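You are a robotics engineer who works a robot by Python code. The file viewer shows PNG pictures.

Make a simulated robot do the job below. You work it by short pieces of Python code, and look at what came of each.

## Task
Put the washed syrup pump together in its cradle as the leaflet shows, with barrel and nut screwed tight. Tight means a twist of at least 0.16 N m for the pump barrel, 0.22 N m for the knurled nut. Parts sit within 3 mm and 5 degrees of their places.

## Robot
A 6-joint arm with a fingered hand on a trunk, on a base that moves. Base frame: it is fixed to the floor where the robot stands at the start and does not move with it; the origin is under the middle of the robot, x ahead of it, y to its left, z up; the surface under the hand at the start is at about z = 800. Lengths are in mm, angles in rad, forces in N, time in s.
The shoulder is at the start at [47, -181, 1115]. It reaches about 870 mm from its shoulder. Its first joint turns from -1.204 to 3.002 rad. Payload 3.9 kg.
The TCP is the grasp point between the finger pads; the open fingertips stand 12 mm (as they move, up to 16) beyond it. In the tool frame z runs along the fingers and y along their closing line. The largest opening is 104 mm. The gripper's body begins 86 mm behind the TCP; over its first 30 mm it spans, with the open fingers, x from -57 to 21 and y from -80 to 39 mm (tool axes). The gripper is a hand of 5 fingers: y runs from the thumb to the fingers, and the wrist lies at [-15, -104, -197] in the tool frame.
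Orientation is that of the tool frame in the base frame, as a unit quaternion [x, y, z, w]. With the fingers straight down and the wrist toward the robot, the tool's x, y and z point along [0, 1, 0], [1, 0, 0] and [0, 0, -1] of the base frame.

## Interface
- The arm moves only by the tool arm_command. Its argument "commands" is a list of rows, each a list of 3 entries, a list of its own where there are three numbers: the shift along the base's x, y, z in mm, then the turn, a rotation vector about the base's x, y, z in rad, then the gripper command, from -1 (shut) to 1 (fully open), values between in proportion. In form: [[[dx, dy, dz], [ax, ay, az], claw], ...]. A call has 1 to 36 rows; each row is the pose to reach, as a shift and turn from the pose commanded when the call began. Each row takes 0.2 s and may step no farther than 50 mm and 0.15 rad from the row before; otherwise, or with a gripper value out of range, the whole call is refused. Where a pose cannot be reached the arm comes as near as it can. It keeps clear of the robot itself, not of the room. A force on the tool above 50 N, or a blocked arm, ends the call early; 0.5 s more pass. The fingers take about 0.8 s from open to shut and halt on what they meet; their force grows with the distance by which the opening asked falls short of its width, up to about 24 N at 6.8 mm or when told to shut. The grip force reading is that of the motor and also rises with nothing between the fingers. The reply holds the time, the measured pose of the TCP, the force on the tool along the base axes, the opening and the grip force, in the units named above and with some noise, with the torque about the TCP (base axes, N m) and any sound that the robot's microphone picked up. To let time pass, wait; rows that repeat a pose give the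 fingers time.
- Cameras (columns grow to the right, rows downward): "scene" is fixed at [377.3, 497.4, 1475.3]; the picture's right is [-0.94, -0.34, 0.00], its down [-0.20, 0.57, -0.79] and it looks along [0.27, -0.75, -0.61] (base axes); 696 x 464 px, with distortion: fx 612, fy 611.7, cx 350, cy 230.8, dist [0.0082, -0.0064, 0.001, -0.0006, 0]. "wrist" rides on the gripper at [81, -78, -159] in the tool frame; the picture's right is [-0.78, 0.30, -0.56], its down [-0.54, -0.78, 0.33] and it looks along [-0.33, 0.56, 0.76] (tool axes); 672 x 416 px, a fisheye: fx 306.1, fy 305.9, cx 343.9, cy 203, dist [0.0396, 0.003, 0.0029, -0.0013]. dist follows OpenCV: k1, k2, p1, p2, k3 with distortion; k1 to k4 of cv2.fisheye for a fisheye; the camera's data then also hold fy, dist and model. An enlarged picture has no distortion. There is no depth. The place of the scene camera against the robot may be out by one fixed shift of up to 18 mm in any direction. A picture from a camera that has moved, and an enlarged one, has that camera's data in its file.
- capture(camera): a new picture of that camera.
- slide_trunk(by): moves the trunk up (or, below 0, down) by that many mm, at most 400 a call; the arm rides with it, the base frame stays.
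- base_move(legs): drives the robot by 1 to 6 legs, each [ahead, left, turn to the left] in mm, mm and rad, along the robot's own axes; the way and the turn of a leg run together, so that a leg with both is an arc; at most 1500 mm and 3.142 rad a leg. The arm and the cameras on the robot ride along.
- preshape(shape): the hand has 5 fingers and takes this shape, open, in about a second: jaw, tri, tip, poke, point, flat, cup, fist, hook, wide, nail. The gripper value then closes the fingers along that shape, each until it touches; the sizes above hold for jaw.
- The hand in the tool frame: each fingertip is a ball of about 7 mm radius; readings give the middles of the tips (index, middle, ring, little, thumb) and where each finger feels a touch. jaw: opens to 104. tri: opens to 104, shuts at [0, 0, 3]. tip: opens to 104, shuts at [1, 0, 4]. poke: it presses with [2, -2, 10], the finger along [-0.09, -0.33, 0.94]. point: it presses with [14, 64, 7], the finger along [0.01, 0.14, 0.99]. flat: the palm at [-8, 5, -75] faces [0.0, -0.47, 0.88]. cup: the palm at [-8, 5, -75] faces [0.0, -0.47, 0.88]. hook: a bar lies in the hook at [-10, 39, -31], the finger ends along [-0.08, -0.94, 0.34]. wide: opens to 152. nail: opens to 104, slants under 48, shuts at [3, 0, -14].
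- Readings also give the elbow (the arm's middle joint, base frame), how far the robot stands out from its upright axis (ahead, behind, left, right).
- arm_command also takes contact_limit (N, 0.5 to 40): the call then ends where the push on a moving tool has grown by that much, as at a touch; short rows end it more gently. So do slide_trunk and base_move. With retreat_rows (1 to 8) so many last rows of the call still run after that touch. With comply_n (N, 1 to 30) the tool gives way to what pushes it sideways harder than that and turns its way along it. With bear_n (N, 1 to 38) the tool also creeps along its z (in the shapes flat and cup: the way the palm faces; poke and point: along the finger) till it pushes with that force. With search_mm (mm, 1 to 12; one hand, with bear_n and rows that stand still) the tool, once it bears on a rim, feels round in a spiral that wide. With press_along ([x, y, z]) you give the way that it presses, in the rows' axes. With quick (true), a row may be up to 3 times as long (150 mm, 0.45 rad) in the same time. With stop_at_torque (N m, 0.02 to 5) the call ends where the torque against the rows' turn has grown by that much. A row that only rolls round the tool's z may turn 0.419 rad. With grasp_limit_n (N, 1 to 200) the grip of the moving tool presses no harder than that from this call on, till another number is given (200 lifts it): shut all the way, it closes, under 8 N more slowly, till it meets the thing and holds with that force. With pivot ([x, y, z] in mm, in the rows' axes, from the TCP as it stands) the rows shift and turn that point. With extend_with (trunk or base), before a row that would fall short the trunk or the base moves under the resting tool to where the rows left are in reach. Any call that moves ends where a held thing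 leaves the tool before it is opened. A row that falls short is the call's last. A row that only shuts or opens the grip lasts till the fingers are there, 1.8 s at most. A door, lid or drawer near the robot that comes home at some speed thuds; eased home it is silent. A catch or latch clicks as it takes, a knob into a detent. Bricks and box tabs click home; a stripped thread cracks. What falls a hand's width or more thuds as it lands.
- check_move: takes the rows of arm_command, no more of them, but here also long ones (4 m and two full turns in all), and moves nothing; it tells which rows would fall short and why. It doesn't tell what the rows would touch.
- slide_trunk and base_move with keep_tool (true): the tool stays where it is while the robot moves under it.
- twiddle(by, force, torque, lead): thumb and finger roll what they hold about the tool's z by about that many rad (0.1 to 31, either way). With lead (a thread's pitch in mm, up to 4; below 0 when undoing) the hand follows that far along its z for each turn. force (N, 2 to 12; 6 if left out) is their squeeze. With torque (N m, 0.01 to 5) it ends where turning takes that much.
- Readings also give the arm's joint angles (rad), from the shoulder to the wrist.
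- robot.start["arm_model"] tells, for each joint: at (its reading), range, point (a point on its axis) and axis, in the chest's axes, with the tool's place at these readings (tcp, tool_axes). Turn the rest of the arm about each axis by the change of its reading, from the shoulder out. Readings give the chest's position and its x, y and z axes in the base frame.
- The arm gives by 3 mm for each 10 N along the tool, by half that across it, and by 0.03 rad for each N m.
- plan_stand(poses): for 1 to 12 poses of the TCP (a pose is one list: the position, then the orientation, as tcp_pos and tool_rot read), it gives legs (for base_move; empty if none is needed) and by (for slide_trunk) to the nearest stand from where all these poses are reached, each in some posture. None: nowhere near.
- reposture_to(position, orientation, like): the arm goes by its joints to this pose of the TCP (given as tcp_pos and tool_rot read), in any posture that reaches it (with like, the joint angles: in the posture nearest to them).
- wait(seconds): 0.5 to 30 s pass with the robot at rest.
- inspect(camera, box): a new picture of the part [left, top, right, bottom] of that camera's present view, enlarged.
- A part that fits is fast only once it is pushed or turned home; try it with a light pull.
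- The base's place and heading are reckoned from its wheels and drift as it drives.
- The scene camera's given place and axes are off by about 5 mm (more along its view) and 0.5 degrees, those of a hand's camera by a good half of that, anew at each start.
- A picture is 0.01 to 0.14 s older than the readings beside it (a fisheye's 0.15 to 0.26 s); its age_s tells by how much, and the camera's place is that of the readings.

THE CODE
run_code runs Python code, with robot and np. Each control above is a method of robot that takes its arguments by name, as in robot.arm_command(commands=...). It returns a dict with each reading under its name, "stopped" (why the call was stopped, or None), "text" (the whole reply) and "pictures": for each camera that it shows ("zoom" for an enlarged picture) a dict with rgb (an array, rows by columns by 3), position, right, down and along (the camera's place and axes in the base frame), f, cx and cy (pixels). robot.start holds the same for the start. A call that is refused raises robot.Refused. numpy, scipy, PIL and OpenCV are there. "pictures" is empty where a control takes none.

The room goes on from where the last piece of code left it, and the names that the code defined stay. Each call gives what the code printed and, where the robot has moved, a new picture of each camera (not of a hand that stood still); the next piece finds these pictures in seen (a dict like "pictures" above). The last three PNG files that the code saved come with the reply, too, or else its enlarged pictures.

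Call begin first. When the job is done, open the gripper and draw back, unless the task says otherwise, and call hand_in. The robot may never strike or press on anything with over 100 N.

Request:
begin()

```text
The code runs in /workdir/runs/start0.
clock: 0.0
tcp_pos: [476.5, -324.6, 1065.2]
tool_rot: [0.707, 0.707, -0.001, -0.001]
contact_force: [-0.3, -0.5, -0.1]
torque: [0.02, 0.0, 0.0]
finger_gap: 103.6
gripper_force: 0.1
shape: jaw
fingertips: [[5.7, 57.7, 3.3], [-10.4, 58.5, 4.0], [-28.0, 59.1, -0.4], [-42.6, 57.4, -18.8], [-0.3, -59.5, 1.5]]
joint angles: [0.145, 2.382, 0.0, 2.239, 1.721, -0.592, 0.871]
elbow: [76.6, -408.2, 1353.6]
trunk travel left (down, up): [-225.0, 232.0]
robot x, y, heading: [-2.7, -0.3, -0.001]
stands out: [553.0, 284.0, 284.0, 492.0]
chest position: [9.0, -4.0, 1119.9]
chest axes: [[0.9898, 0.0005, -0.1424], [0.0, 1.0, 0.0032], [0.1424, -0.0032, 0.9898]]
at 0 s; pictures: scene, wrist
```

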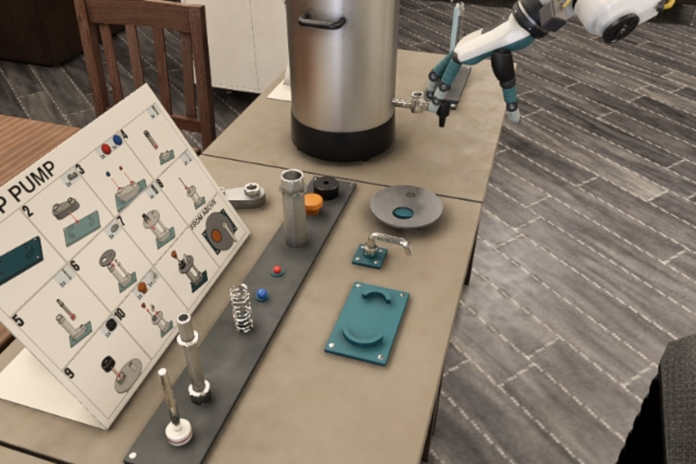

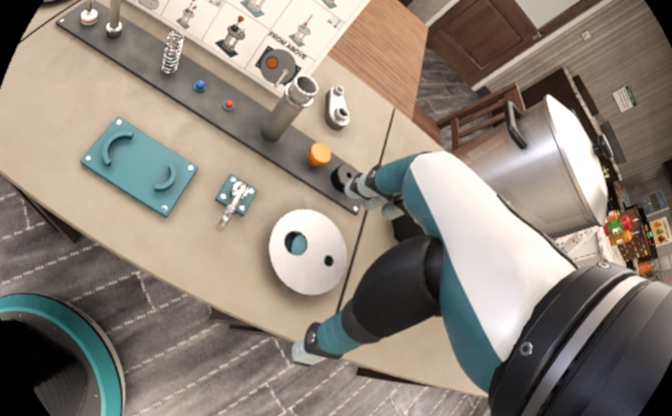

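```python
import numpy as np, cv2
from PIL import Image
print({k:(v if k not in('pictures','text') else None) for k,v in robot.start.items()})
for c,p in robot.start['pictures'].items():
    print(c,{k:v for k,v in p.items() if k!='rgb'})
r=robot.inspect(camera='scene',box=[0,80,260,260])
r=robot.inspect(camera='scene',box=[0,240,260,430])
```

```text
{'stopped': None, 'text': None, 'clock': 0.0, 'tcp_pos': [476.5, -324.6, 1065.2], 'tool_rot': [0.707, 0.707, -0.001, -0.001], 'contact_force': [-0.3, -0.5, -0.1], 'torque': [0.02, 0.0, 0.0], 'finger_gap': 103.6, 'gripper_force': 0.1, 'shape': 'jaw', 'fingertips': [[5.7, 57.7, 3.3], [-10.4, 58.5, 4.0], [-28.0, 59.1, -0.4], [-42.6, 57.4, -18.8], [-0.3, -59.5, 1.5]], 'joint angles': [0.145, 2.382, 0.0, 2.239, 1.721, -0.592, 0.871], 'elbow': [76.6, -408.2, 1353.6], 'trunk travel left (down, up)': [-225.0, 232.0], 'robot x, y, heading': [-2.7, -0.3, -0.001], 'stands out': [553.0, 284.0, 284.0, 492.0], 'chest position': [9.0, -4.0, 1119.9], 'chest axes': [[0.9898, 0.0005, -0.1424], [0.0, 1.0, 0.0032], [0.1424, -0.0032, 0.9898]], 'pictures': None, 'arm_model': {'at': [0.14469, 2.38237, 0.0, 2.23891, 1.72055, -0.59236, 0.87179], 'range': [[-1.15192, 2.96706], [-0.40143, 2.56563], [0.0, 0.0], [0.03491, 2.51327], [-2.86234, 2.86234], [-2.00713, 2.00713], [-3.00197, 3.00197]], 'point': [[38.5, -108.0, 1.3], [38.5, -177.7, 1.5], [28.0, -245.8, 73.0], [33.1, -404.7, 244.1], [130.6, -379.6, 231.5], [337.4, -331.5, 196.8], [376.4, -331.8, 158.0]], 'axis': [[-0.0005, -1.0, 0.0032], [-0.9894, 0.0, -0.1453], [0.0, 0.0, 0.0], [-0.0997, 0.7276, 0.6787], [0.8421, 0.425, -0.332], [0.5389, -0.641, 0.5465], [0.7095, -0.0042, -0.7047]], 'slides': [False, False, False, False, False, False, False], 'tcp': [468.9, -317.6, 16.4], 'tool_axes': [[0.0007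, 1.0, -0.0053], [0.9898, 0.0001, 0.1426], [0.1426, -0.0053, -0.9898]]}}
scene {'position': array([ 377.3,  497.4, 1475.3]), 'right': array([-0.9416, -0.3368,  0.    ]), 'down': array([-0.2049,  0.5727, -0.7937]), 'along': array([ 0.2673, -0.7474, -0.6083]), 'f': 612.0, 'cx': 350.0, 'cy': 230.8, 'fy': 611.7, 'dist': array([ 0.0082, -0.0064,  0.001 , -0.0006,  0.    ]), 'model': 'radial', 'age_s': 0.032}
wrist {'position': array([ 398.1, -244.5, 1223.8]), 'right': array([ 0.2966, -0.7767,  0.5557]), 'down': array([-0.7772, -0.5344, -0.3322]), 'along': array([ 0.555 , -0.3334, -0.7621]), 'f': 306.1, 'cx': 343.9, 'cy': 203.0, 'fy': 305.9, 'dist': array([ 0.0396,  0.003 ,  0.0029, -0.0013]), 'model': 'fisheye', 'age_s': 0.212}
at 0 s; pictures: 002_zoom.png, 003_zoom.png
```

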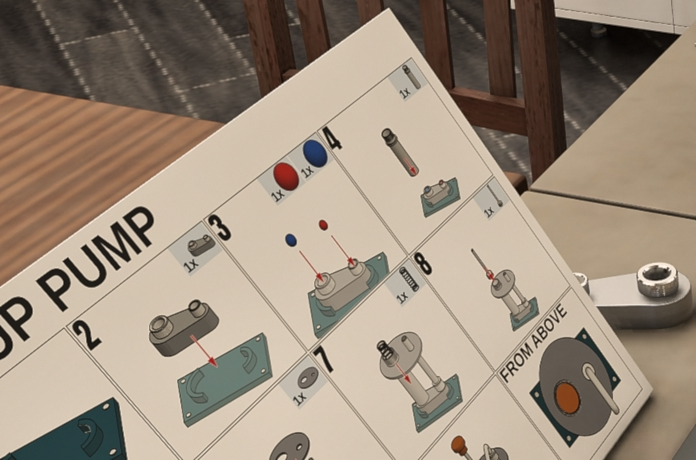

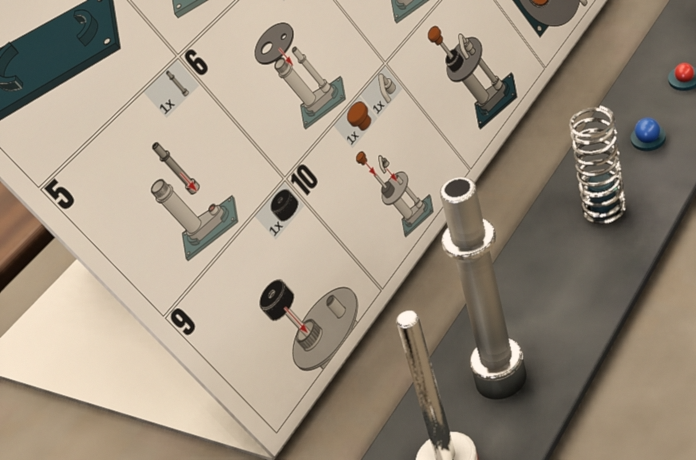

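```python
def zoom(cam,box):
    r=robot.inspect(camera=cam,box=box); return r['pictures']['zoom']
def save(img,name):
    Image.fromarray(np.ascontiguousarray(img)).save(name)
zs=[zoom('scene',b) for b in ([35,175,150,252],[90,125,205,202],[145,160,260,237])]
```

```text
at 0 s; pictures: 004_zoom.png, 005_zoom.png, 006_zoom.png
```

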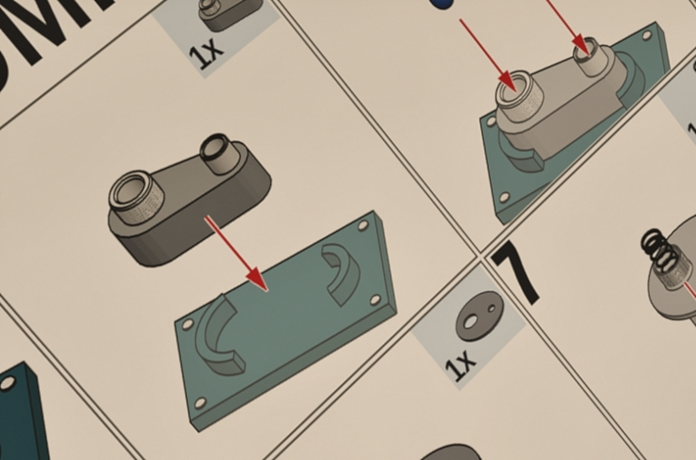

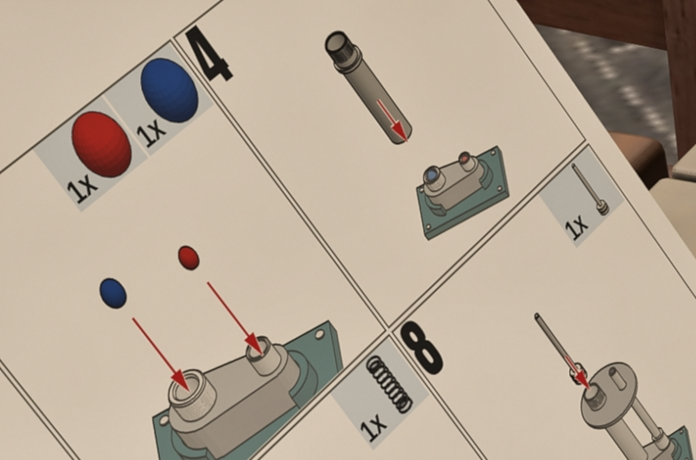

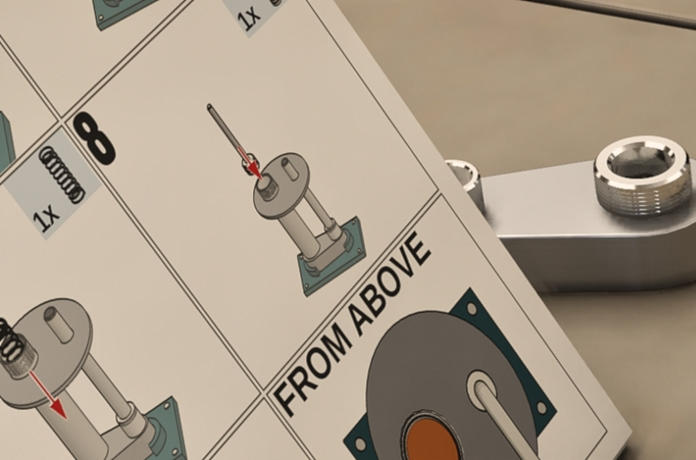

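```python
zs=[zoom('scene',b) for b in ([20,275,135,352],[80,200,195,277],[110,260,225,337])]
```

```text
at 0 s; pictures: 007_zoom.png, 008_zoom.png, 009_zoom.png
```

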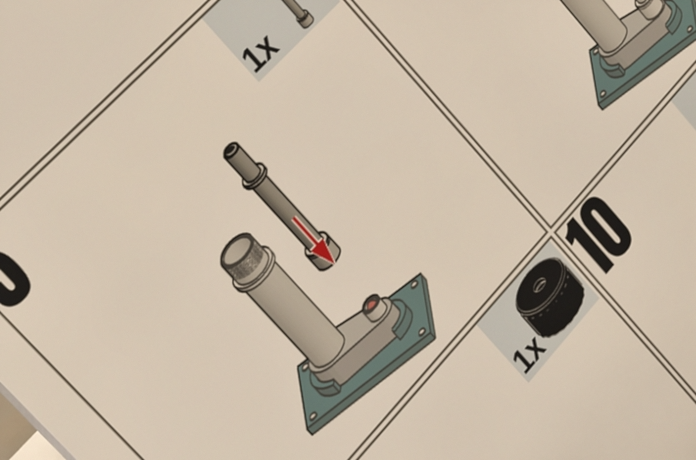

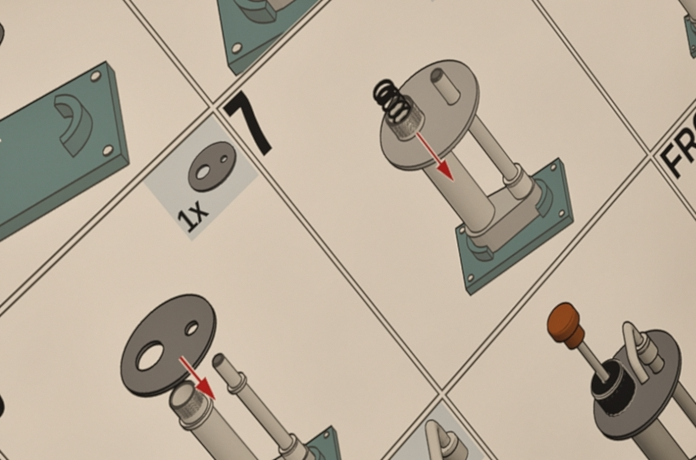

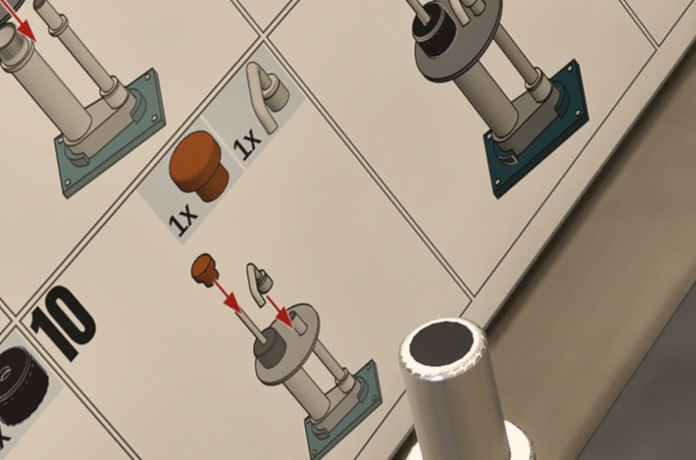

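```python
zs=[zoom('scene',b) for b in ([60,330,175,407],[150,195,265,272],[70,230,185,307])]
```

```text
at 0 s; pictures: 010_zoom.png, 011_zoom.png, 012_zoom.png
```

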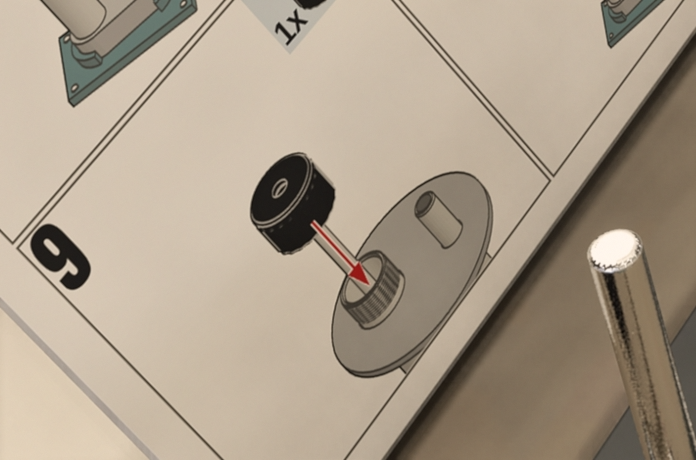

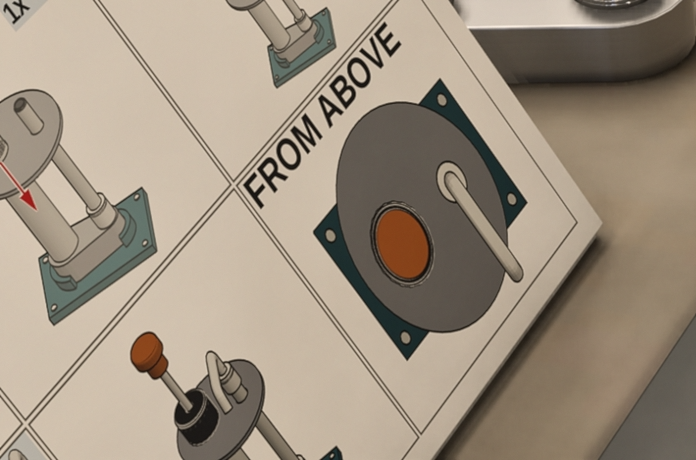

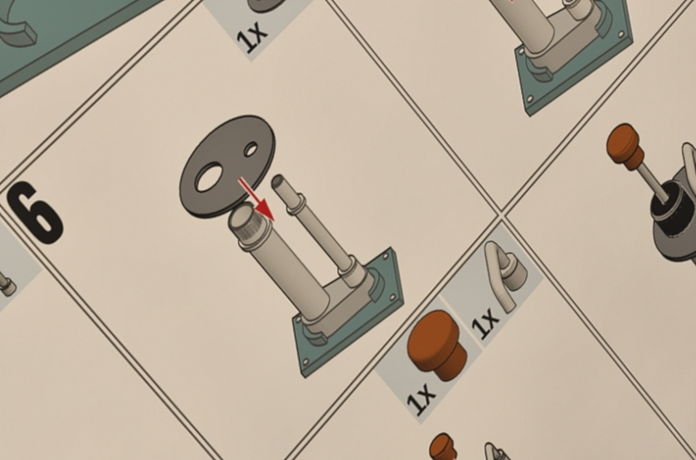

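```python
zs=[zoom('scene',b) for b in ([210,150,370,257],[320,170,470,270],[300,270,450,370])]
```

```text
at 0 s; pictures: 013_zoom.png, 014_zoom.png, 015_zoom.png
```

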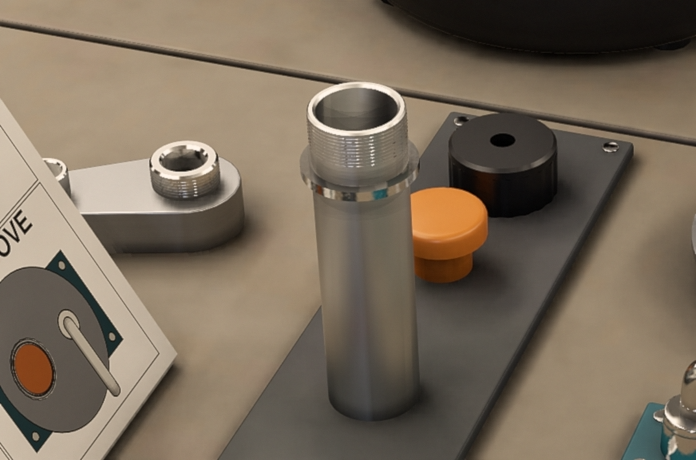

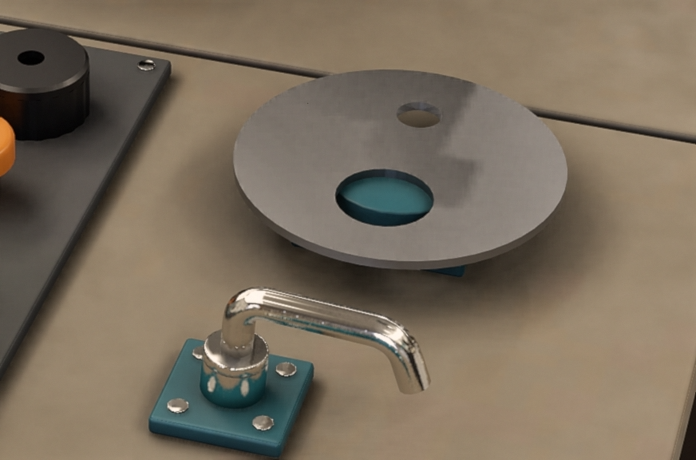

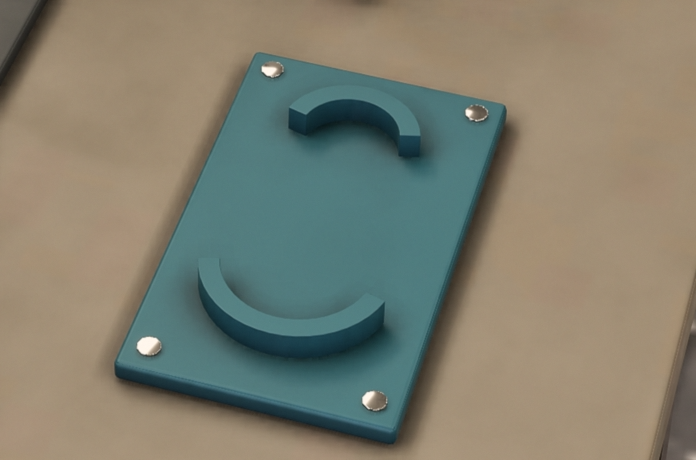

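```python
zs=[zoom('scene',b) for b in ([195,245,330,335],[80,305,320,464],[0,130,160,290])]
```

```text
at 0 s; pictures: 016_zoom.png, 017_zoom.png, 018_zoom.png
```

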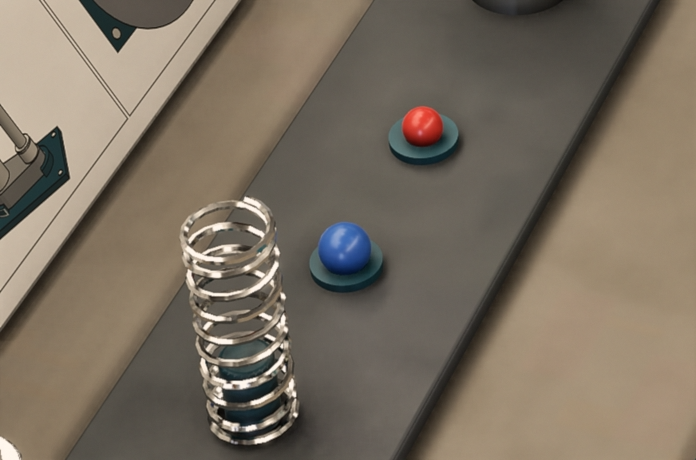

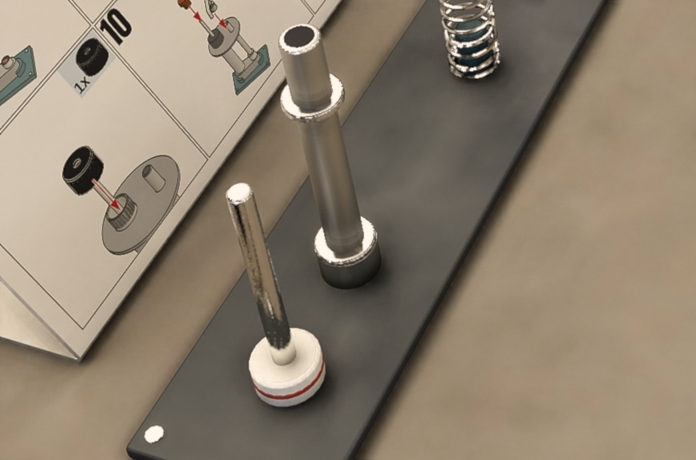

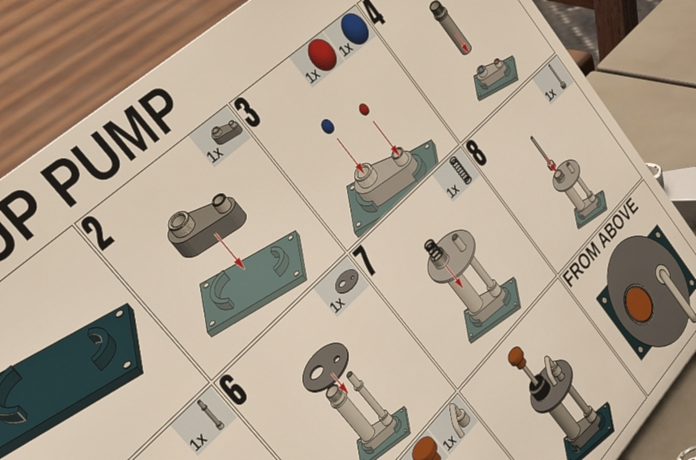

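```python
zs=[zoom('wrist',b) for b in ([220,40,400,190],[70,100,270,240],[40,0,260,136])]
```

```text
at 0 s; pictures: 019_zoom.png, 020_zoom.png, 021_zoom.png
```

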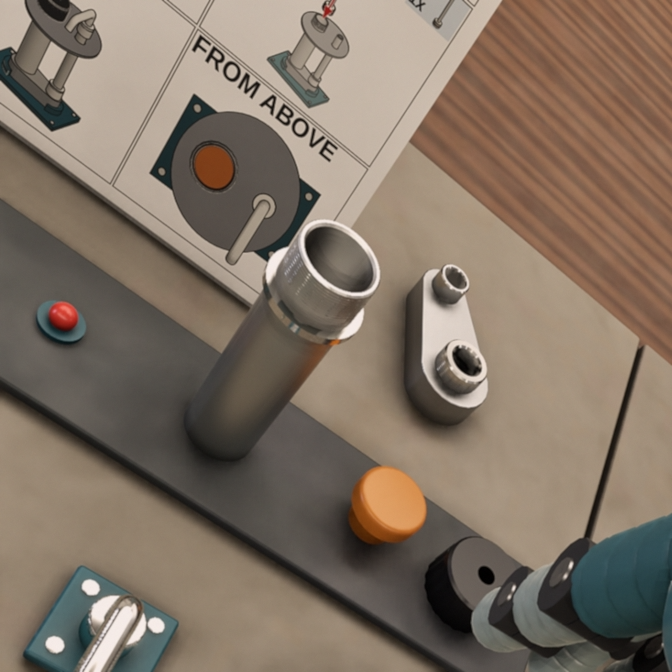

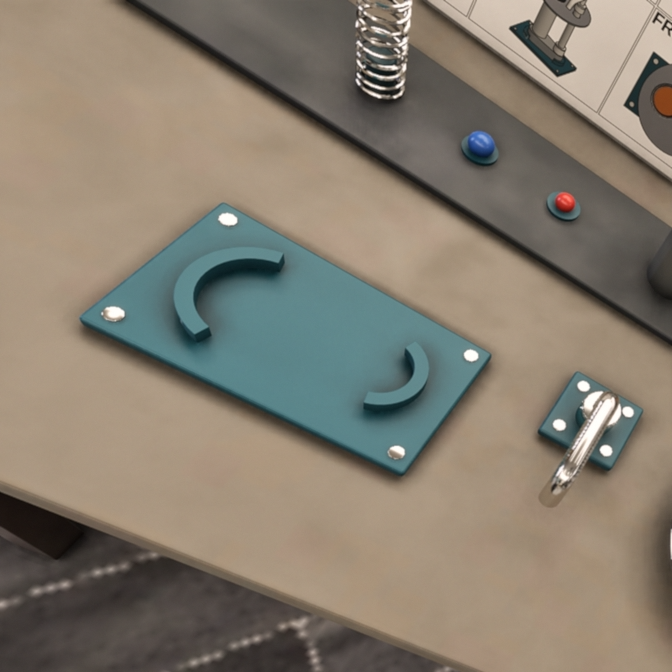

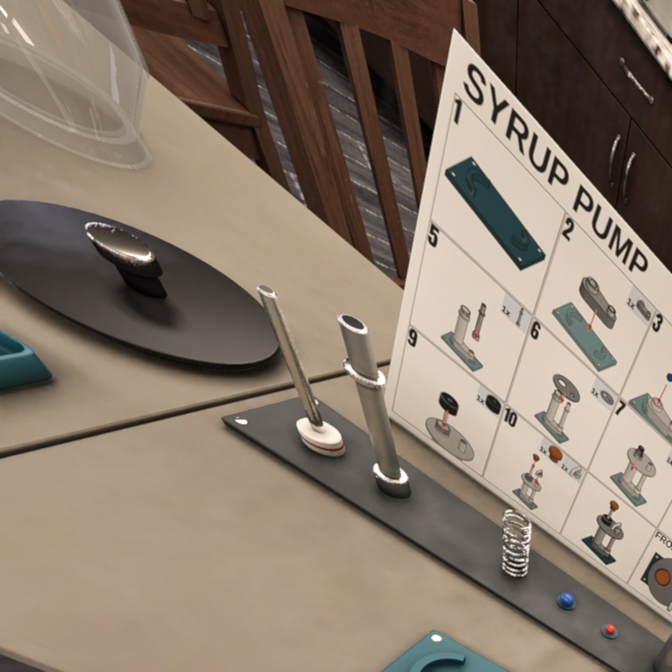

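```python
from scipy.spatial.transform import Rotation as R
def ray(p,u,v):
    f=p['f']; fy=p.get('fy',f)
    K=np.array([[f,0,p['cx']],[0,fy,p['cy']],[0,0,1.]])
    pt=np.array([[[u,v]]],dtype=np.float64)
    m=p.get('model')
    if m=='fisheye':
        xd=np.array([(u-p['cx'])/f,(v-p['cy'])/fy]); td=np.linalg.norm(xd); k=p['dist']; t=td
        for i in range(20):
            t=td/(1+k[0]*t**2+k[1]*t**4+k[2]*t**6+k[3]*t**8)
        d=np.array([*(xd/max(td,1e-9)*np.sin(t)),np.cos(t)])
    elif m=='radial':
        x=cv2.undistortPoints(pt,K,np.array(p['dist']))[0,0]; d=np.array([x[0],x[1],1])
    else:
        d=np.array([(u-p['cx'])/f,(v-p['cy'])/fy,1])
    w=d[0]*np.array(p['right'])+d[1]*np.array(p['down'])+d[2]*np.array(p['along'])
    return np.array(p['position'],float), w/np.linalg.norm(w)
def proj(p,X):
    X=np.atleast_2d(np.array(X,float))-p['position']
    c=np.stack([X@p['right'],X@p['down'],X@p['along']],1)
    f=p['f']; fy=p.get('fy',f); m=p.get('model')
    if m=='fisheye':
        r=np.hypot(c[:,0],c[:,1]); t=np.arctan2(r,c[:,2]); k=p['dist']
        td=t*(1+k[0]*t**2+k[1]*t**4+k[2]*t**6+k[3]*t**8)
        x=c[:,:2]/np.maximum(r,1e-9)[:,None]*td[:,None]
    elif m=='radial':
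        x=c[:,:2]/c[:,2:]; k1,k2,p1,p2,k3=p['dist']; r2=(x**2).sum(1); a=1+k1*r2+k2*r2**2+k3*r2**3
        x=np.stack([x[:,0]*a+2*p1*x[:,0]*x[:,1]+p2*(r2+2*x[:,0]**2), x[:,1]*a+p1*(r2+2*x[:,1]**2)+2*p2*x[:,0]*x[:,1]],1)
    else: x=c[:,:2]/c[:,2:]
    return np.stack([x[:,0]*f+p['cx'],x[:,1]*fy+p['cy']],1)
def onz(p,u,v,z):
    o,d=ray(p,u,v); return o+d*(z-o[2])/d[2]
def tri(rays):
    A=np.zeros((3,3)); b=np.zeros(3)
    for o,d in rays:
        M=np.eye(3)-np.outer(d,d); A+=M; b+=M@o
    X=np.linalg.solve(A,b)
    return X,[round(float(np.linalg.norm(np.cross(X-o,d))),1) for o,d in rays]
np.set_printoptions(precision=2,suppress=True,linewidth=160)
S0=robot.start['pictures']['scene']; W0=robot.start['pictures']['wrist']
sA=zoom('scene',[210,150,370,257]); sB=zoom('scene',[320,170,470,270]); sC=zoom('scene',[300,270,450,370]); sD=zoom('scene',[195,245,330,335]); sE=zoom('scene',[80,305,320,464])
wA=zoom('wrist',[220,40,400,190]); wB=zoom('wrist',[70,100,270,240]); wC=zoom('wrist',[40,0,260,136])
print({k:v for k,v in wA.items() if k!='rgb'})
print({k:v for k,v in sA.items() if k!='rgb'})
for n,a,b in [('barreltop',(sA,356,108),(wA,339,258)),('knob',(sA,438,213),(wA,391,503)),('nut',(sA,503,140),(wA,486,575)),('bigboss',(sA,184,157),(wA,464,362)),
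  ('red',(sD,423,126),(wB,565,202)),('blue',(sD,344,247),(wB,481,144)),
  ('cr1',(sC,272,69),(wB,471,355)),('cr2',(sC,476,113),(wB,397,452)),('cr3',(sC,374,400),(wB,113,313)),('cr4',(sC,149,346),(wB,228,219)),
  ('rod',(sE,239,191),(wC,265,290)),('riser',(sE,299,38),(wC,352,323)),('spring',(sD,229,232),(wC,517,516)),('railscrew',(sE,154,434),(wC,241,421))]:
    print(n,*tri([ray(*a),ray(*b)]))
```

```text
{'position': array([ 398.1, -244.5, 1223.8]), 'right': array([ 0.3 , -0.78,  0.56]), 'down': array([-0.78, -0.53, -0.33]), 'along': array([ 0.56, -0.33, -0.76]), 'f': 1004.1, 'cx': 468.6, 'cy': 666.0, 'age_s': 0.212}
{'position': array([ 377.3,  497.4, 1475.3]), 'right': array([-0.94, -0.34,  0.  ]), 'down': array([-0.2 ,  0.57, -0.79]), 'along': array([ 0.27, -0.75, -0.61]), 'f': 2628.0, 'cx': 605.5, 'cy': 347.3, 'age_s': 0.032}
barreltop [ 740.41 -252.51  945.33] [7.0, 7.0]
knob [ 748.31 -343.65  836.36] [8.2, 8.2]
nut [ 745.11 -407.85  836.08] [6.6, 6.6]
bigboss [ 870.75 -345.92  835.88] [7.8, 7.8]
red [ 735.54 -167.2   817.98] [6.4, 6.4]
blue [ 733.51 -107.43  819.11] [6.6, 6.6]
cr1 [ 601.33 -183.09  813.85] [5.8, 5.8]
cr2 [ 529.41 -185.95  814.73] [5.2, 5.2]
cr3 [524.7  -55.36 813.44] [5.0, 5.0]
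cr4 [596.64 -52.37 812.56] [5.5, 5.5]
rod [719.95 147.26 930.63] [6.9, 6.9]
riser [726.04  87.66 954.57] [6.9, 6.9]
spring [730.79 -41.16 885.89] [4.9, 4.9]
railscrew [722.62 199.42 812.04] [36.8, 36.8]
at 0 s; pictures: 027_zoom.png, 028_zoom.png, 029_zoom.png
```

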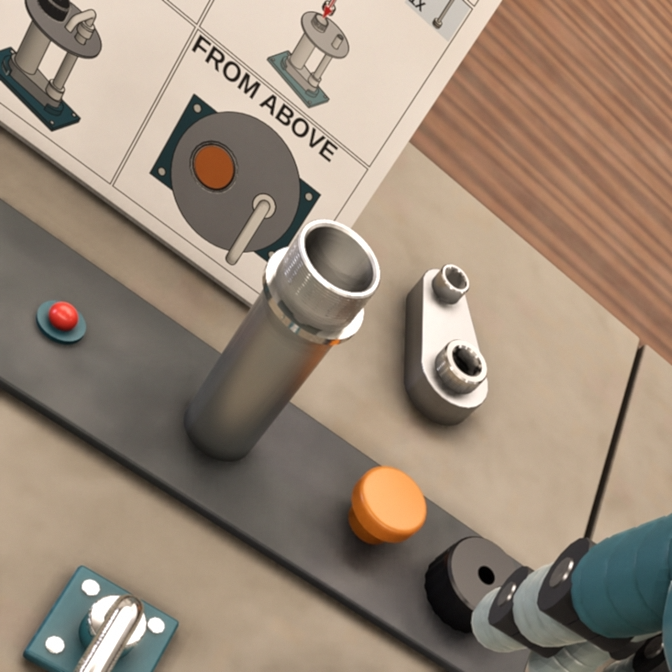

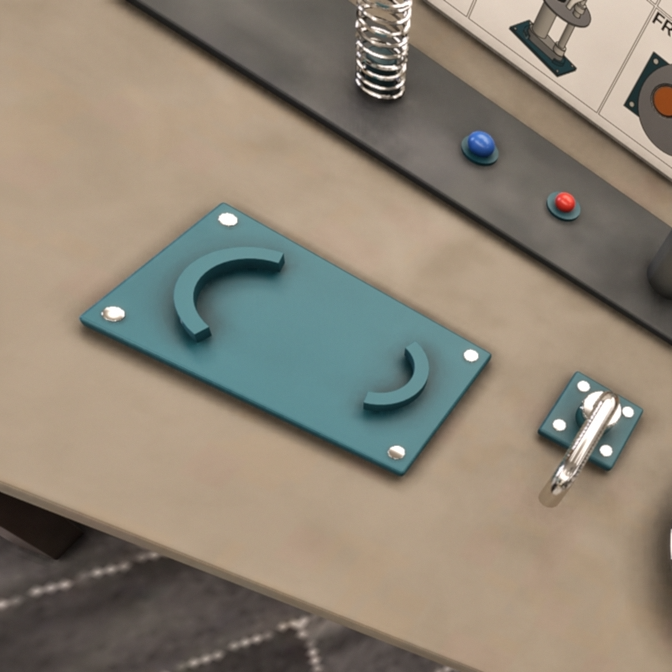

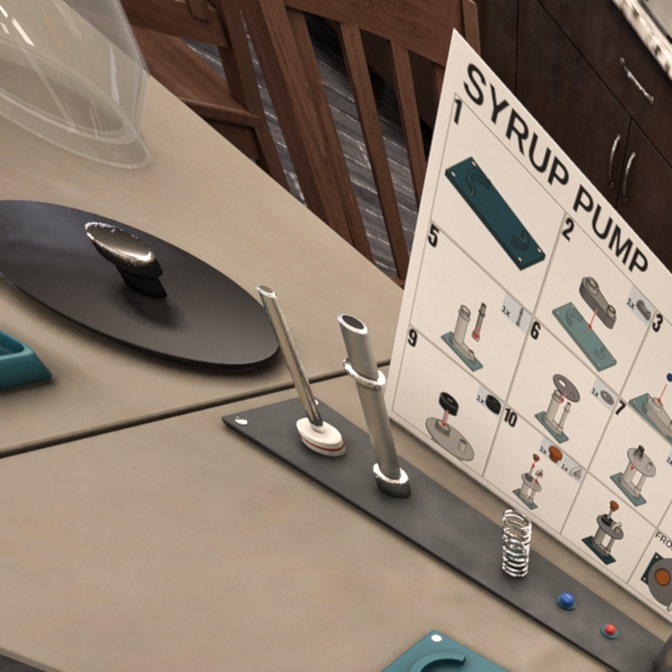

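```python
print('leaflet TL', onz(wC,392,411,803), 'bottom right',onz(sA,176,356,803), 'BL',onz(S0,108,428,803))
print('smallboss',onz(wA,452,278,834))
o,d=ray(S0,146,84); print('TR ray',[o+d*t for t in (900,950,1000)])
o,d=ray(wC,455,30); print('TL ray',[o+d*t for t in (600,700,750,800)])
print('urn base',onz(S0,343,161,803),onz(S0,292,138,803),onz(S0,395,140,803))
print('table edge',onz(S0,483,203,803),onz(S0,421,463,803))
print('lid', tri([ray(S0,403,212),ray(W0,296,243)]), tri([ray(S0,410,195),ray(W0,328,260)]))
print('spout', tri([ray(sB,412,388),ray(wB,550,498)]), tri([ray(sB,236,348),ray(wB,600,410)]))
for P in ([890,-325,820],[563,-119,820],[563,-95,1120],[720,147,900],[745,-408,820]):
    r=robot.check_move(commands=[[list(np.array(P)-[476.5,-324.6,1065.2]),[0,0,0],1]])
    print(P,r['text'])
```

```text
leaflet TL [817.43 165.07 803.  ] bottom right [ 840.05 -262.42  803.  ] BL [823.26 161.98 803.  ]
smallboss [ 913.71 -313.65  834.  ]
TR ray [array([ 901.74, -145.94, 1127.35]), array([ 930.88, -181.68, 1108.02]), array([ 960.01, -217.42, 1088.69])]
TL ray [array([ 866.31,  105.62, 1088.9 ]), array([ 944.34,  163.97, 1066.42]), array([ 983.36,  193.15, 1055.18]), array([1022.38,  222.33, 1043.94])]
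urn base [ 768.76 -553.05  803.  ] [ 911.43 -608.31  803.  ] [ 690.48 -677.67  803.  ]
table edge [ 461.87 -497.38  803.  ] [436.88  76.16 803.  ]
lid (array([ 581.  , -368.1 ,  835.64]), [6.4, 6.4]) (array([ 583.99, -425.72,  834.76]), [6.3, 6.3])
spout (array([ 541.85, -263.61,  831.5 ]), [5.3, 5.3]) (array([ 606.23, -260.61,  832.8 ]), [6.7, 6.7])
[890, -325, 820] would fall short: row 1 (row 1: joint 2 at its end (1 is at the shoulder); short by 397.0 mm and 0.0 rad; no clear posture reaches the last pose from here; it does with the base 200.0 mm ahead and 0.0 to the left; with extend_with the robot looks for a place from which the rows are in reach)
fingertips at the last pose, as now bent (base frame): [[947.0, -318.0, 819.0], [948.0, -335.0, 818.0], [948.0, -352.0, 822.0], [946.0, -367.0, 841.0], [830.0, -324.0, 820.0]]
[563, -119, 820] would fall short: row 1 (row 1: joint 2 at its end (1 is at the shoulder); short by 189.0 mm and 0.0 rad; no clear posture reaches the last pose from here; it does with the base 71.0 mm ahead and 71.0 to the left; it does with the tool turned by [0.192, 0.192, 0.0] rad about the base axes; with extend_with the robot looks for a place from which the rows are in reach)
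fingertips at the last pose, as now bent (base frame): [[620.0, -112.0, 819.0], [621.0, -129.0, 818.0], [621.0, -146.0, 822.0], [619.0, -161.0, 841.0], [503.0, -118.0, 820.0]]
[563, -95, 1120] would fall short: row 1 (row 1: joint 2 at its end (1 is at the shoulder); short by 222.0 mm and 0.0 rad; no clear posture reaches the last pose from here; it does with the base -100.0 mm ahead and 0.0 to the left; it does with the tool turned by [0.524, 0.0, 0.0] rad about the base axes; with extend_with the robot looks for a place from which the rows are in reach)
fingertips at the last pose, as now bent (base frame): [[620.0, -88.0, 1119.0], [621.0, -105.0, 1118.0], [621.0, -122.0, 1122.0], [619.0, -137.0, 1141.0], [503.0, -94.0, 1120.0]]
[720, 147, 900] would fall short: row 1 (row 1: joint 2 at its end (1 is at the shoulder); short by 511.0 mm and 0.0 rad; no clear posture reaches the last pose from here; it does with the base 0.0 mm ahead and 100.0 to the left and the trunk moved by -150.0; with extend_with the robot looks for a place from which the rows are in reach)
fingertips at the last pose, as now bent (base frame): [[777.0, 154.0, 899.0], [778.0, 137.0, 898.0], [778.0, 120.0, 902.0], [776.0, 105.0, 921.0], [660.0, 148.0, 900.0]]
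[745, -408, 820] would fall short: row 1 (row 1: joint 2 at its end (1 is at the shoulder); short by 188.0 mm and 0.017 rad; the last pose is in reach with the trunk moved by -150.0 mm; with extend_with the robot looks for a place from which the rows are in reach)
fingertips at the last pose, as now bent (base frame): [[802.0, -401.0, 819.0], [803.0, -418.0, 818.0], [803.0, -435.0, 822.0], [801.0, -450.0, 841.0], [685.0, -407.0, 820.0]]
at 0 s; pictures: scene, wrist
```

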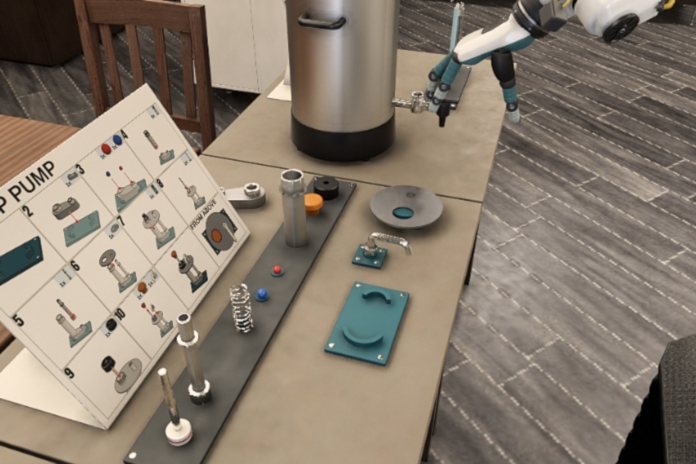

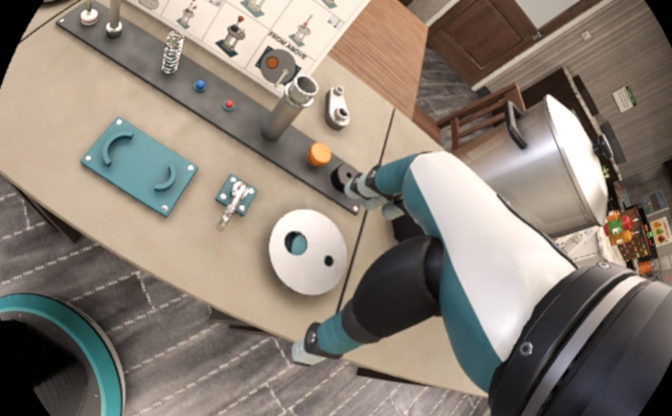

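```python
AM=robot.start['arm_model']
at=np.array(AM['at']); rng=np.array(AM['range']); PT=np.array(AM['point']); AX=np.array(AM['axis'])
T0p=np.array(AM['tcp']); T0R=np.array(AM['tool_axes']).T
u,s,vt=np.linalg.svd(T0R); T0R=u@vt
def rotm(a,t):
    a=a/np.linalg.norm(a); K=np.array([[0,-a[2],a[1]],[a[2],0,-a[0]],[-a[1],a[0],0]])
    return np.eye(3)+np.sin(t)*K+(1-np.cos(t))*K@K
JI=[0,1,3,4,5,6]
def fk(q,full=False):
    Rm=np.eye(3); t=np.zeros(3); axs=[];pts=[]
    for i in JI:
        a=Rm@AX[i]; p=Rm@PT[i]+t; axs.append(a/np.linalg.norm(a)); pts.append(p)
        Q=rotm(a,q[i]-at[i]); Rm=Q@Rm; t=Q@(t-p)+p
    if full: return Rm@T0p+t, Rm@T0R, np.array(axs), np.array(pts)
    return Rm@T0p+t, Rm@T0R
def ik(p,Rt,q0,it=60,lim=True):
    q=np.array(q0,float)
    for k in range(it):
        P,Rm,axs,pts=fk(q,True)
        e=np.r_[(p-P)/300, R.from_matrix(Rt@Rm.T).as_rotvec()]
        if np.linalg.norm(e)<1e-4: return q,0.
        J=np.vstack([np.cross(axs,P-pts).T/300,axs.T])
        dq=np.linalg.solve(J.T@J+1e-4*np.eye(6),J.T@e)
        dq*=min(1,0.4/np.abs(dq).max()); q[JI]+=dq
        if lim: q=np.clip(q,rng[:,0],rng[:,1])
    return q,np.linalg.norm(e)
def chest(r): 
    M=np.array(r['chest axes']).T; u,s,vt=np.linalg.svd(M); return np.array(r['chest position']),u@vt
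RD=np.array([[0,1,0],[1,0,0],[0,0,-1.]]).T
def Rz(a): return R.from_rotvec([0,0,a]).as_matrix()
def Rdown(yaw): return Rz(np.radians(yaw))@RD
cp,cR=chest(robot.start)
P,Rm=fk(robot.start['joint angles']); print(cp+cR@P)
def allik(p,Rt,cp,cR,n=30):
    out=[]; rs=np.random.RandomState(0)
    for k in range(n):
        q0=rng[:,0]+rs.rand(7)*(rng[:,1]-rng[:,0])
        q,e=ik(cR.T@(np.array(p)-cp),cR.T@Rt,q0,40)
        if e<1e-3 and not any(np.abs(q-o).max()<0.05 for o in out): out.append(q)
    return out
for P in ([476,-324,1065],[563,-119,820],[563,-119,950],[563,-324,820],[745,-408,820]):
  for yaw in (0,45,90,-45):
    print(P,yaw,[ (q.round(2).tolist(),(cp+cR@fk(q,True)[3][2]).round().tolist()) for q in allik(P,Rdown(yaw),cp,cR,15)])
```

```text
[ 475.45 -321.32 1068.38]
[476, -324, 1065] 0 [([0.09, 2.26, 0.0, 1.84, -1.11, 0.72, -2.83], [89.0, -438.0, 1323.0]), ([1.05, 0.91, 0.0, 1.85, -2.15, 2.0, -2.9], [226.0, -443.0, 1014.0])]
[476, -324, 1065] 45 [([-0.04, 2.15, 0.0, 1.66, -0.48, 0.89, 2.19], [110.0, -459.0, 1287.0]), ([1.08, 0.87, 0.0, 1.55, -1.8, 1.97, 2.65], [237.0, -435.0, 1014.0]), ([1.03, 0.85, 0.0, 1.97, 1.49, -2.0, -0.07], [235.0, -431.0, 1002.0])]
[476, -324, 1065] 90 []
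[476, -324, 1065] -45 []
[563, -119, 820] 0 [([0.6, -0.39, 0.0, 1.81, -0.38, -1.6, -0.09], [209.0, -57.0, 853.0])]
[563, -119, 820] 45 [([0.7, 0.22, 0.0, 1.59, -2.48, 1.64, 2.5], [243.0, -254.0, 857.0]), ([0.69, -0.12, 0.0, 1.79, 0.34, -1.83, -0.58], [243.0, -144.0, 849.0])]
[563, -119, 820] 90 [([0.91, 0.19, 0.0, 1.15, -2.31, 1.9, 1.73], [295.0, -244.0, 902.0])]
[563, -119, 820] -45 [([0.61, -0.27, 0.0, 1.88, 2.41, 1.79, -2.66], [218.0, -93.0, 844.0])]
[563, -119, 950] 0 [([0.89, -0.4, 0.0, 1.84, -0.43, -1.92, -0.11], [276.0, -53.0, 912.0])]
[563, -119, 950] 45 [([0.96, 0.22, 0.0, 1.62, -2.45, 1.91, 2.65], [303.0, -255.0, 917.0])]
[563, -119, 950] 90 []
[563, -119, 950] -45 []
[563, -324, 820] 0 [([-0.76, 2.5, 0.0, 1.58, -1.07, 0.02, -2.72], [274.0, -380.0, 1257.0]), ([0.56, 0.35, 0.0, 1.85, 0.35, -1.61, 0.1], [201.0, -297.0, 844.0])]
[563, -324, 820] 45 [([0.72, 0.67, 0.0, 1.27, -2.03, 1.51, 2.23], [213.0, -388.0, 914.0]), ([0.68, 0.53, 0.0, 1.65, 0.98, -1.66, -0.59], [219.0, -350.0, 886.0]), ([-0.83, 2.4, 0.0, 1.6, 0.64, 0.43, 1.1], [266.0, -406.0, 1227.0])]
[563, -324, 820] 90 [([-1.09, 2.55, 0.0, 1.06, 0.39, 1.18, 0.82], [316.0, -366.0, 1178.0])]
[563, -324, 820] -45 [([0.64, 0.07, 0.0, 1.7, -0.37, -1.71, 0.62], [232.0, -206.0, 840.0])]
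[745, -408, 820] 0 []
[745, -408, 820] 45 []
[745, -408, 820] 90 []
[745, -408, 820] -45 []
at 0 s; pictures: none, as the robot has not moved
```

```python
def fkb(Q):
    n=len(Q); Rm=np.tile(np.eye(3),(n,1,1)); t=np.zeros((n,3)); axs=[];pts=[]
    for i in JI:
        a=Rm@(AX[i]/np.linalg.norm(AX[i])); p=Rm@PT[i]+t; axs.append(a); pts.append(p)
        M=R.from_rotvec(a*(Q[:,i]-at[i])[:,None]).as_matrix(); Rm=M@Rm; t=np.einsum('nij,nj->ni',M,t-p)+p
    return Rm@T0p+t,Rm@T0R,np.stack(axs,1),np.stack(pts,1)
def ikb(P,Rt,Q,it=50):
    Q=Q.copy()
    for k in range(it):
        p,Rm,axs,pts=fkb(Q)
        e=np.c_[(P-p)/300,R.from_matrix(Rt@Rm.transpose(0,2,1)).as_rotvec()]
        J=np.concatenate([np.cross(axs,p[:,None]-pts)/300,axs],2)
        dq=np.linalg.solve(J@J.transpose(0,2,1)+1e-3*np.eye(6),(J@e[:,:,None]))[:,:,0]
        dq*=np.minimum(1,0.3/np.abs(dq).max(1))[:,None]; Q[:,JI]+=dq
        Q=np.clip(Q,rng[:,0],rng[:,1])
    return Q,np.linalg.norm(e,axis=1)
q0=np.array(robot.start['joint angles'])
xs=np.arange(400,901,50); ys=np.arange(-100,-751,-50)
def wmap(z,yaw,cp,cR,q0=q0):
    G=np.array([[x,y,z] for y in ys for x in xs],float)
    P=(G-cp)@cR; Rt=np.tile(cR.T@Rdown(yaw),(len(G),1,1))
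    Q,e=ikb(P,Rt,np.tile(q0,(len(G),1)))
    return Q.reshape(len(ys),len(xs),7),e.reshape(len(ys),len(xs))
for z in (850,970,1070):
  maps=[wmap(z,yaw,cp,cR) for yaw in (-60,-30,0,30,60)]
  print('z',z,'yaw -60,-30,0,30,60; x 400..900')
  for i,y in enumerate(ys):
    print('%5d'%y,' | '.join(''.join(('%d'%min(9,int(abs(Q[i,j,5])*10))) if e[i,j]<3e-3 else '.' for j in range(len(xs))) for Q,e in maps))
```

```text
z 850 yaw -60,-30,0,30,60; x 400..900
 -100 ........... | ........... | ........... | ........... | ...........
 -150 ........... | ........... | ........... | 4.......... | ...........
 -200 ........... | ........... | .6......... | 42......... | 01.........
 -250 ........... | ........... | .64........ | 73......... | ..35.......
 -300 ........... | .97........ | .7421...... | .4112...... | ...67......
 -350 99......... | 9975....... | .9420...... | ..1.34..... | ...78......
 -400 998........ | .9754...... | ..520...... | ....46..... | .9.........
 -450 .997....... | ..753...... | ..5102..... | ....68..... | .9.........
 -500 .9875...... | ..7432..... | ..91.4..... | ........... | .9.........
 -550 .9865...... | ..632...... | ..9........ | .89........ | 99.........
 -600 .9754...... | ..922...... | ..9........ | .99........ | 99.........
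 -650 .9644...... | ..92....... | .7......... | 99......... | ...........
 -700 .954....... | .89........ | .9......... | 9.......... | ...........
 -750 .99........ | .99........ | 9.......... | ........... | ...........
z 970 yaw -60,-30,0,30,60; x 400..900
 -100 ........... | ........... | ........... | ........... | ...........
 -150 ........... | ........... | ........... | ........... | .3.........
 -200 ........... | ........... | ........... | .2......... | ..5........
 -250 ........... | ........... | .64........ | .3......... | ...7.......
 -300 ........... | .8......... | .853....... | .6......... | ...........
 -350 .9......... | .975....... | ..63....... | ..3..6..... | ...........
 -400 999........ | .986....... | ..73....... | ..5........ | .9.........
 -450 .998....... | ..964...... | ..843...... | ..6........ | .9.........
 -500 .998....... | ..964...... | ..84....... | ..7........ | .9.........
 -550 .9987...... | ..964...... | ..95....... | ........... | 99.........
 -600 .9976...... | ..854...... | ..9........ | .9......... | 9..........
 -650 .9877...... | ..956...... | ..9........ | 99......... | ...........
 -700 .976....... | .997....... | .99........ | 9.......... | ...........
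 -750 .96........ | .99........ | 9.......... | ........... | ...........
z 1070 yaw -60,-30,0,30,60; x 400..900
 -100 ........... | ........... | ........... | ........... | ...........
 -150 ........... | ........... | ........... | ........... | ...........
 -200 ........... | ........... | ........... | ........... | ...........
 -250 ........... | ........... | ........... | 4.......... | ...........
 -300 ........... | ........... | 96......... | 95......... | 9..........
 -350 ........... | 99......... | .95........ | .76........ | 9..........
 -400 99......... | .98........ | .964....... | .97........ | 9..........
 -450 999........ | .996....... | ..75....... | .98........ | 9..........
 -500 .999....... | .9976...... | ..867...... | .99........ | 9..........
 -550 .999....... | ..976...... | ..87....... | .9......... | ...........
 -600 .9988...... | .9877...... | .98........ | 99......... | ...........
 -650 .9989...... | .987....... | .99........ | 9.......... | ...........
 -700 9999....... | .98........ | 99......... | ........... | ...........
 -750 999........ | 99......... | ........... | ........... | ...........
at 0 s; pictures: none, as the robot has not moved
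```

```python
LOG=[]
def show(r,extra=()):
    global last
    last=r; LOG.append({k:v for k,v in r.items() if k not in('pictures',)})
    Rm=R.from_quat(r['tool_rot']).as_matrix(); rv=R.from_matrix(Rm@RD.T).as_rotvec()
    print('t',r['clock'],'tcp',r['tcp_pos'],'rv°',np.degrees(rv).round(1),'F',r['contact_force'],'T',r['torque'],'gap',r['finger_gap'],'gf',r['gripper_force'],'q',np.round(r['joint angles'],2),'stop',r['stopped'],*[ (k,r.get(k)) for k in extra])
    return r
r=show(robot.slide_trunk(by=-100)); print(r['text'])
```

```text
t 1.8 tcp [475.3, -324.7, 965.5] rv° [0.2 0.  0. ] F [0.7, 0.2, -0.3] T [0.0, 0.0, 0.04] gap 103.6 gf 0.0 q [ 0.47  2.21  0.    2.33  1.68 -0.81  0.87] stop None
clock: 1.8
tcp_pos: [475.3, -324.7, 965.5]
tool_rot: [0.707, 0.707, 0.001, -0.001]
contact_force: [0.7, 0.2, -0.3]
torque: [0.0, 0.0, 0.04]
finger_gap: 103.6
gripper_force: 0.0
shape: jaw
fingertips: [[5.7, 57.7, 3.3], [-10.4, 58.5, 4.0], [-28.0, 59.1, -0.4], [-42.6, 57.4, -18.8], [-0.3, -59.5, 1.5]]
joint angles: [0.469, 2.213, 0.0, 2.334, 1.682, -0.808, 0.873]
elbow: [76.9, -446.2, 1203.2]
trunk travel left (down, up): [-125.0, 332.0]
robot x, y, heading: [-2.8, -0.3, -0.001]
stands out: [552.0, 284.0, 284.0, 531.0]
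chest position: [44.8, -3.3, 1013.9]
chest axes: [[0.9599, 0.0008, -0.2803], [0.0001, 1.0, 0.0032], [0.2803, -0.0031, 0.9599]]
at 2 s; pictures: scene, wrist
```

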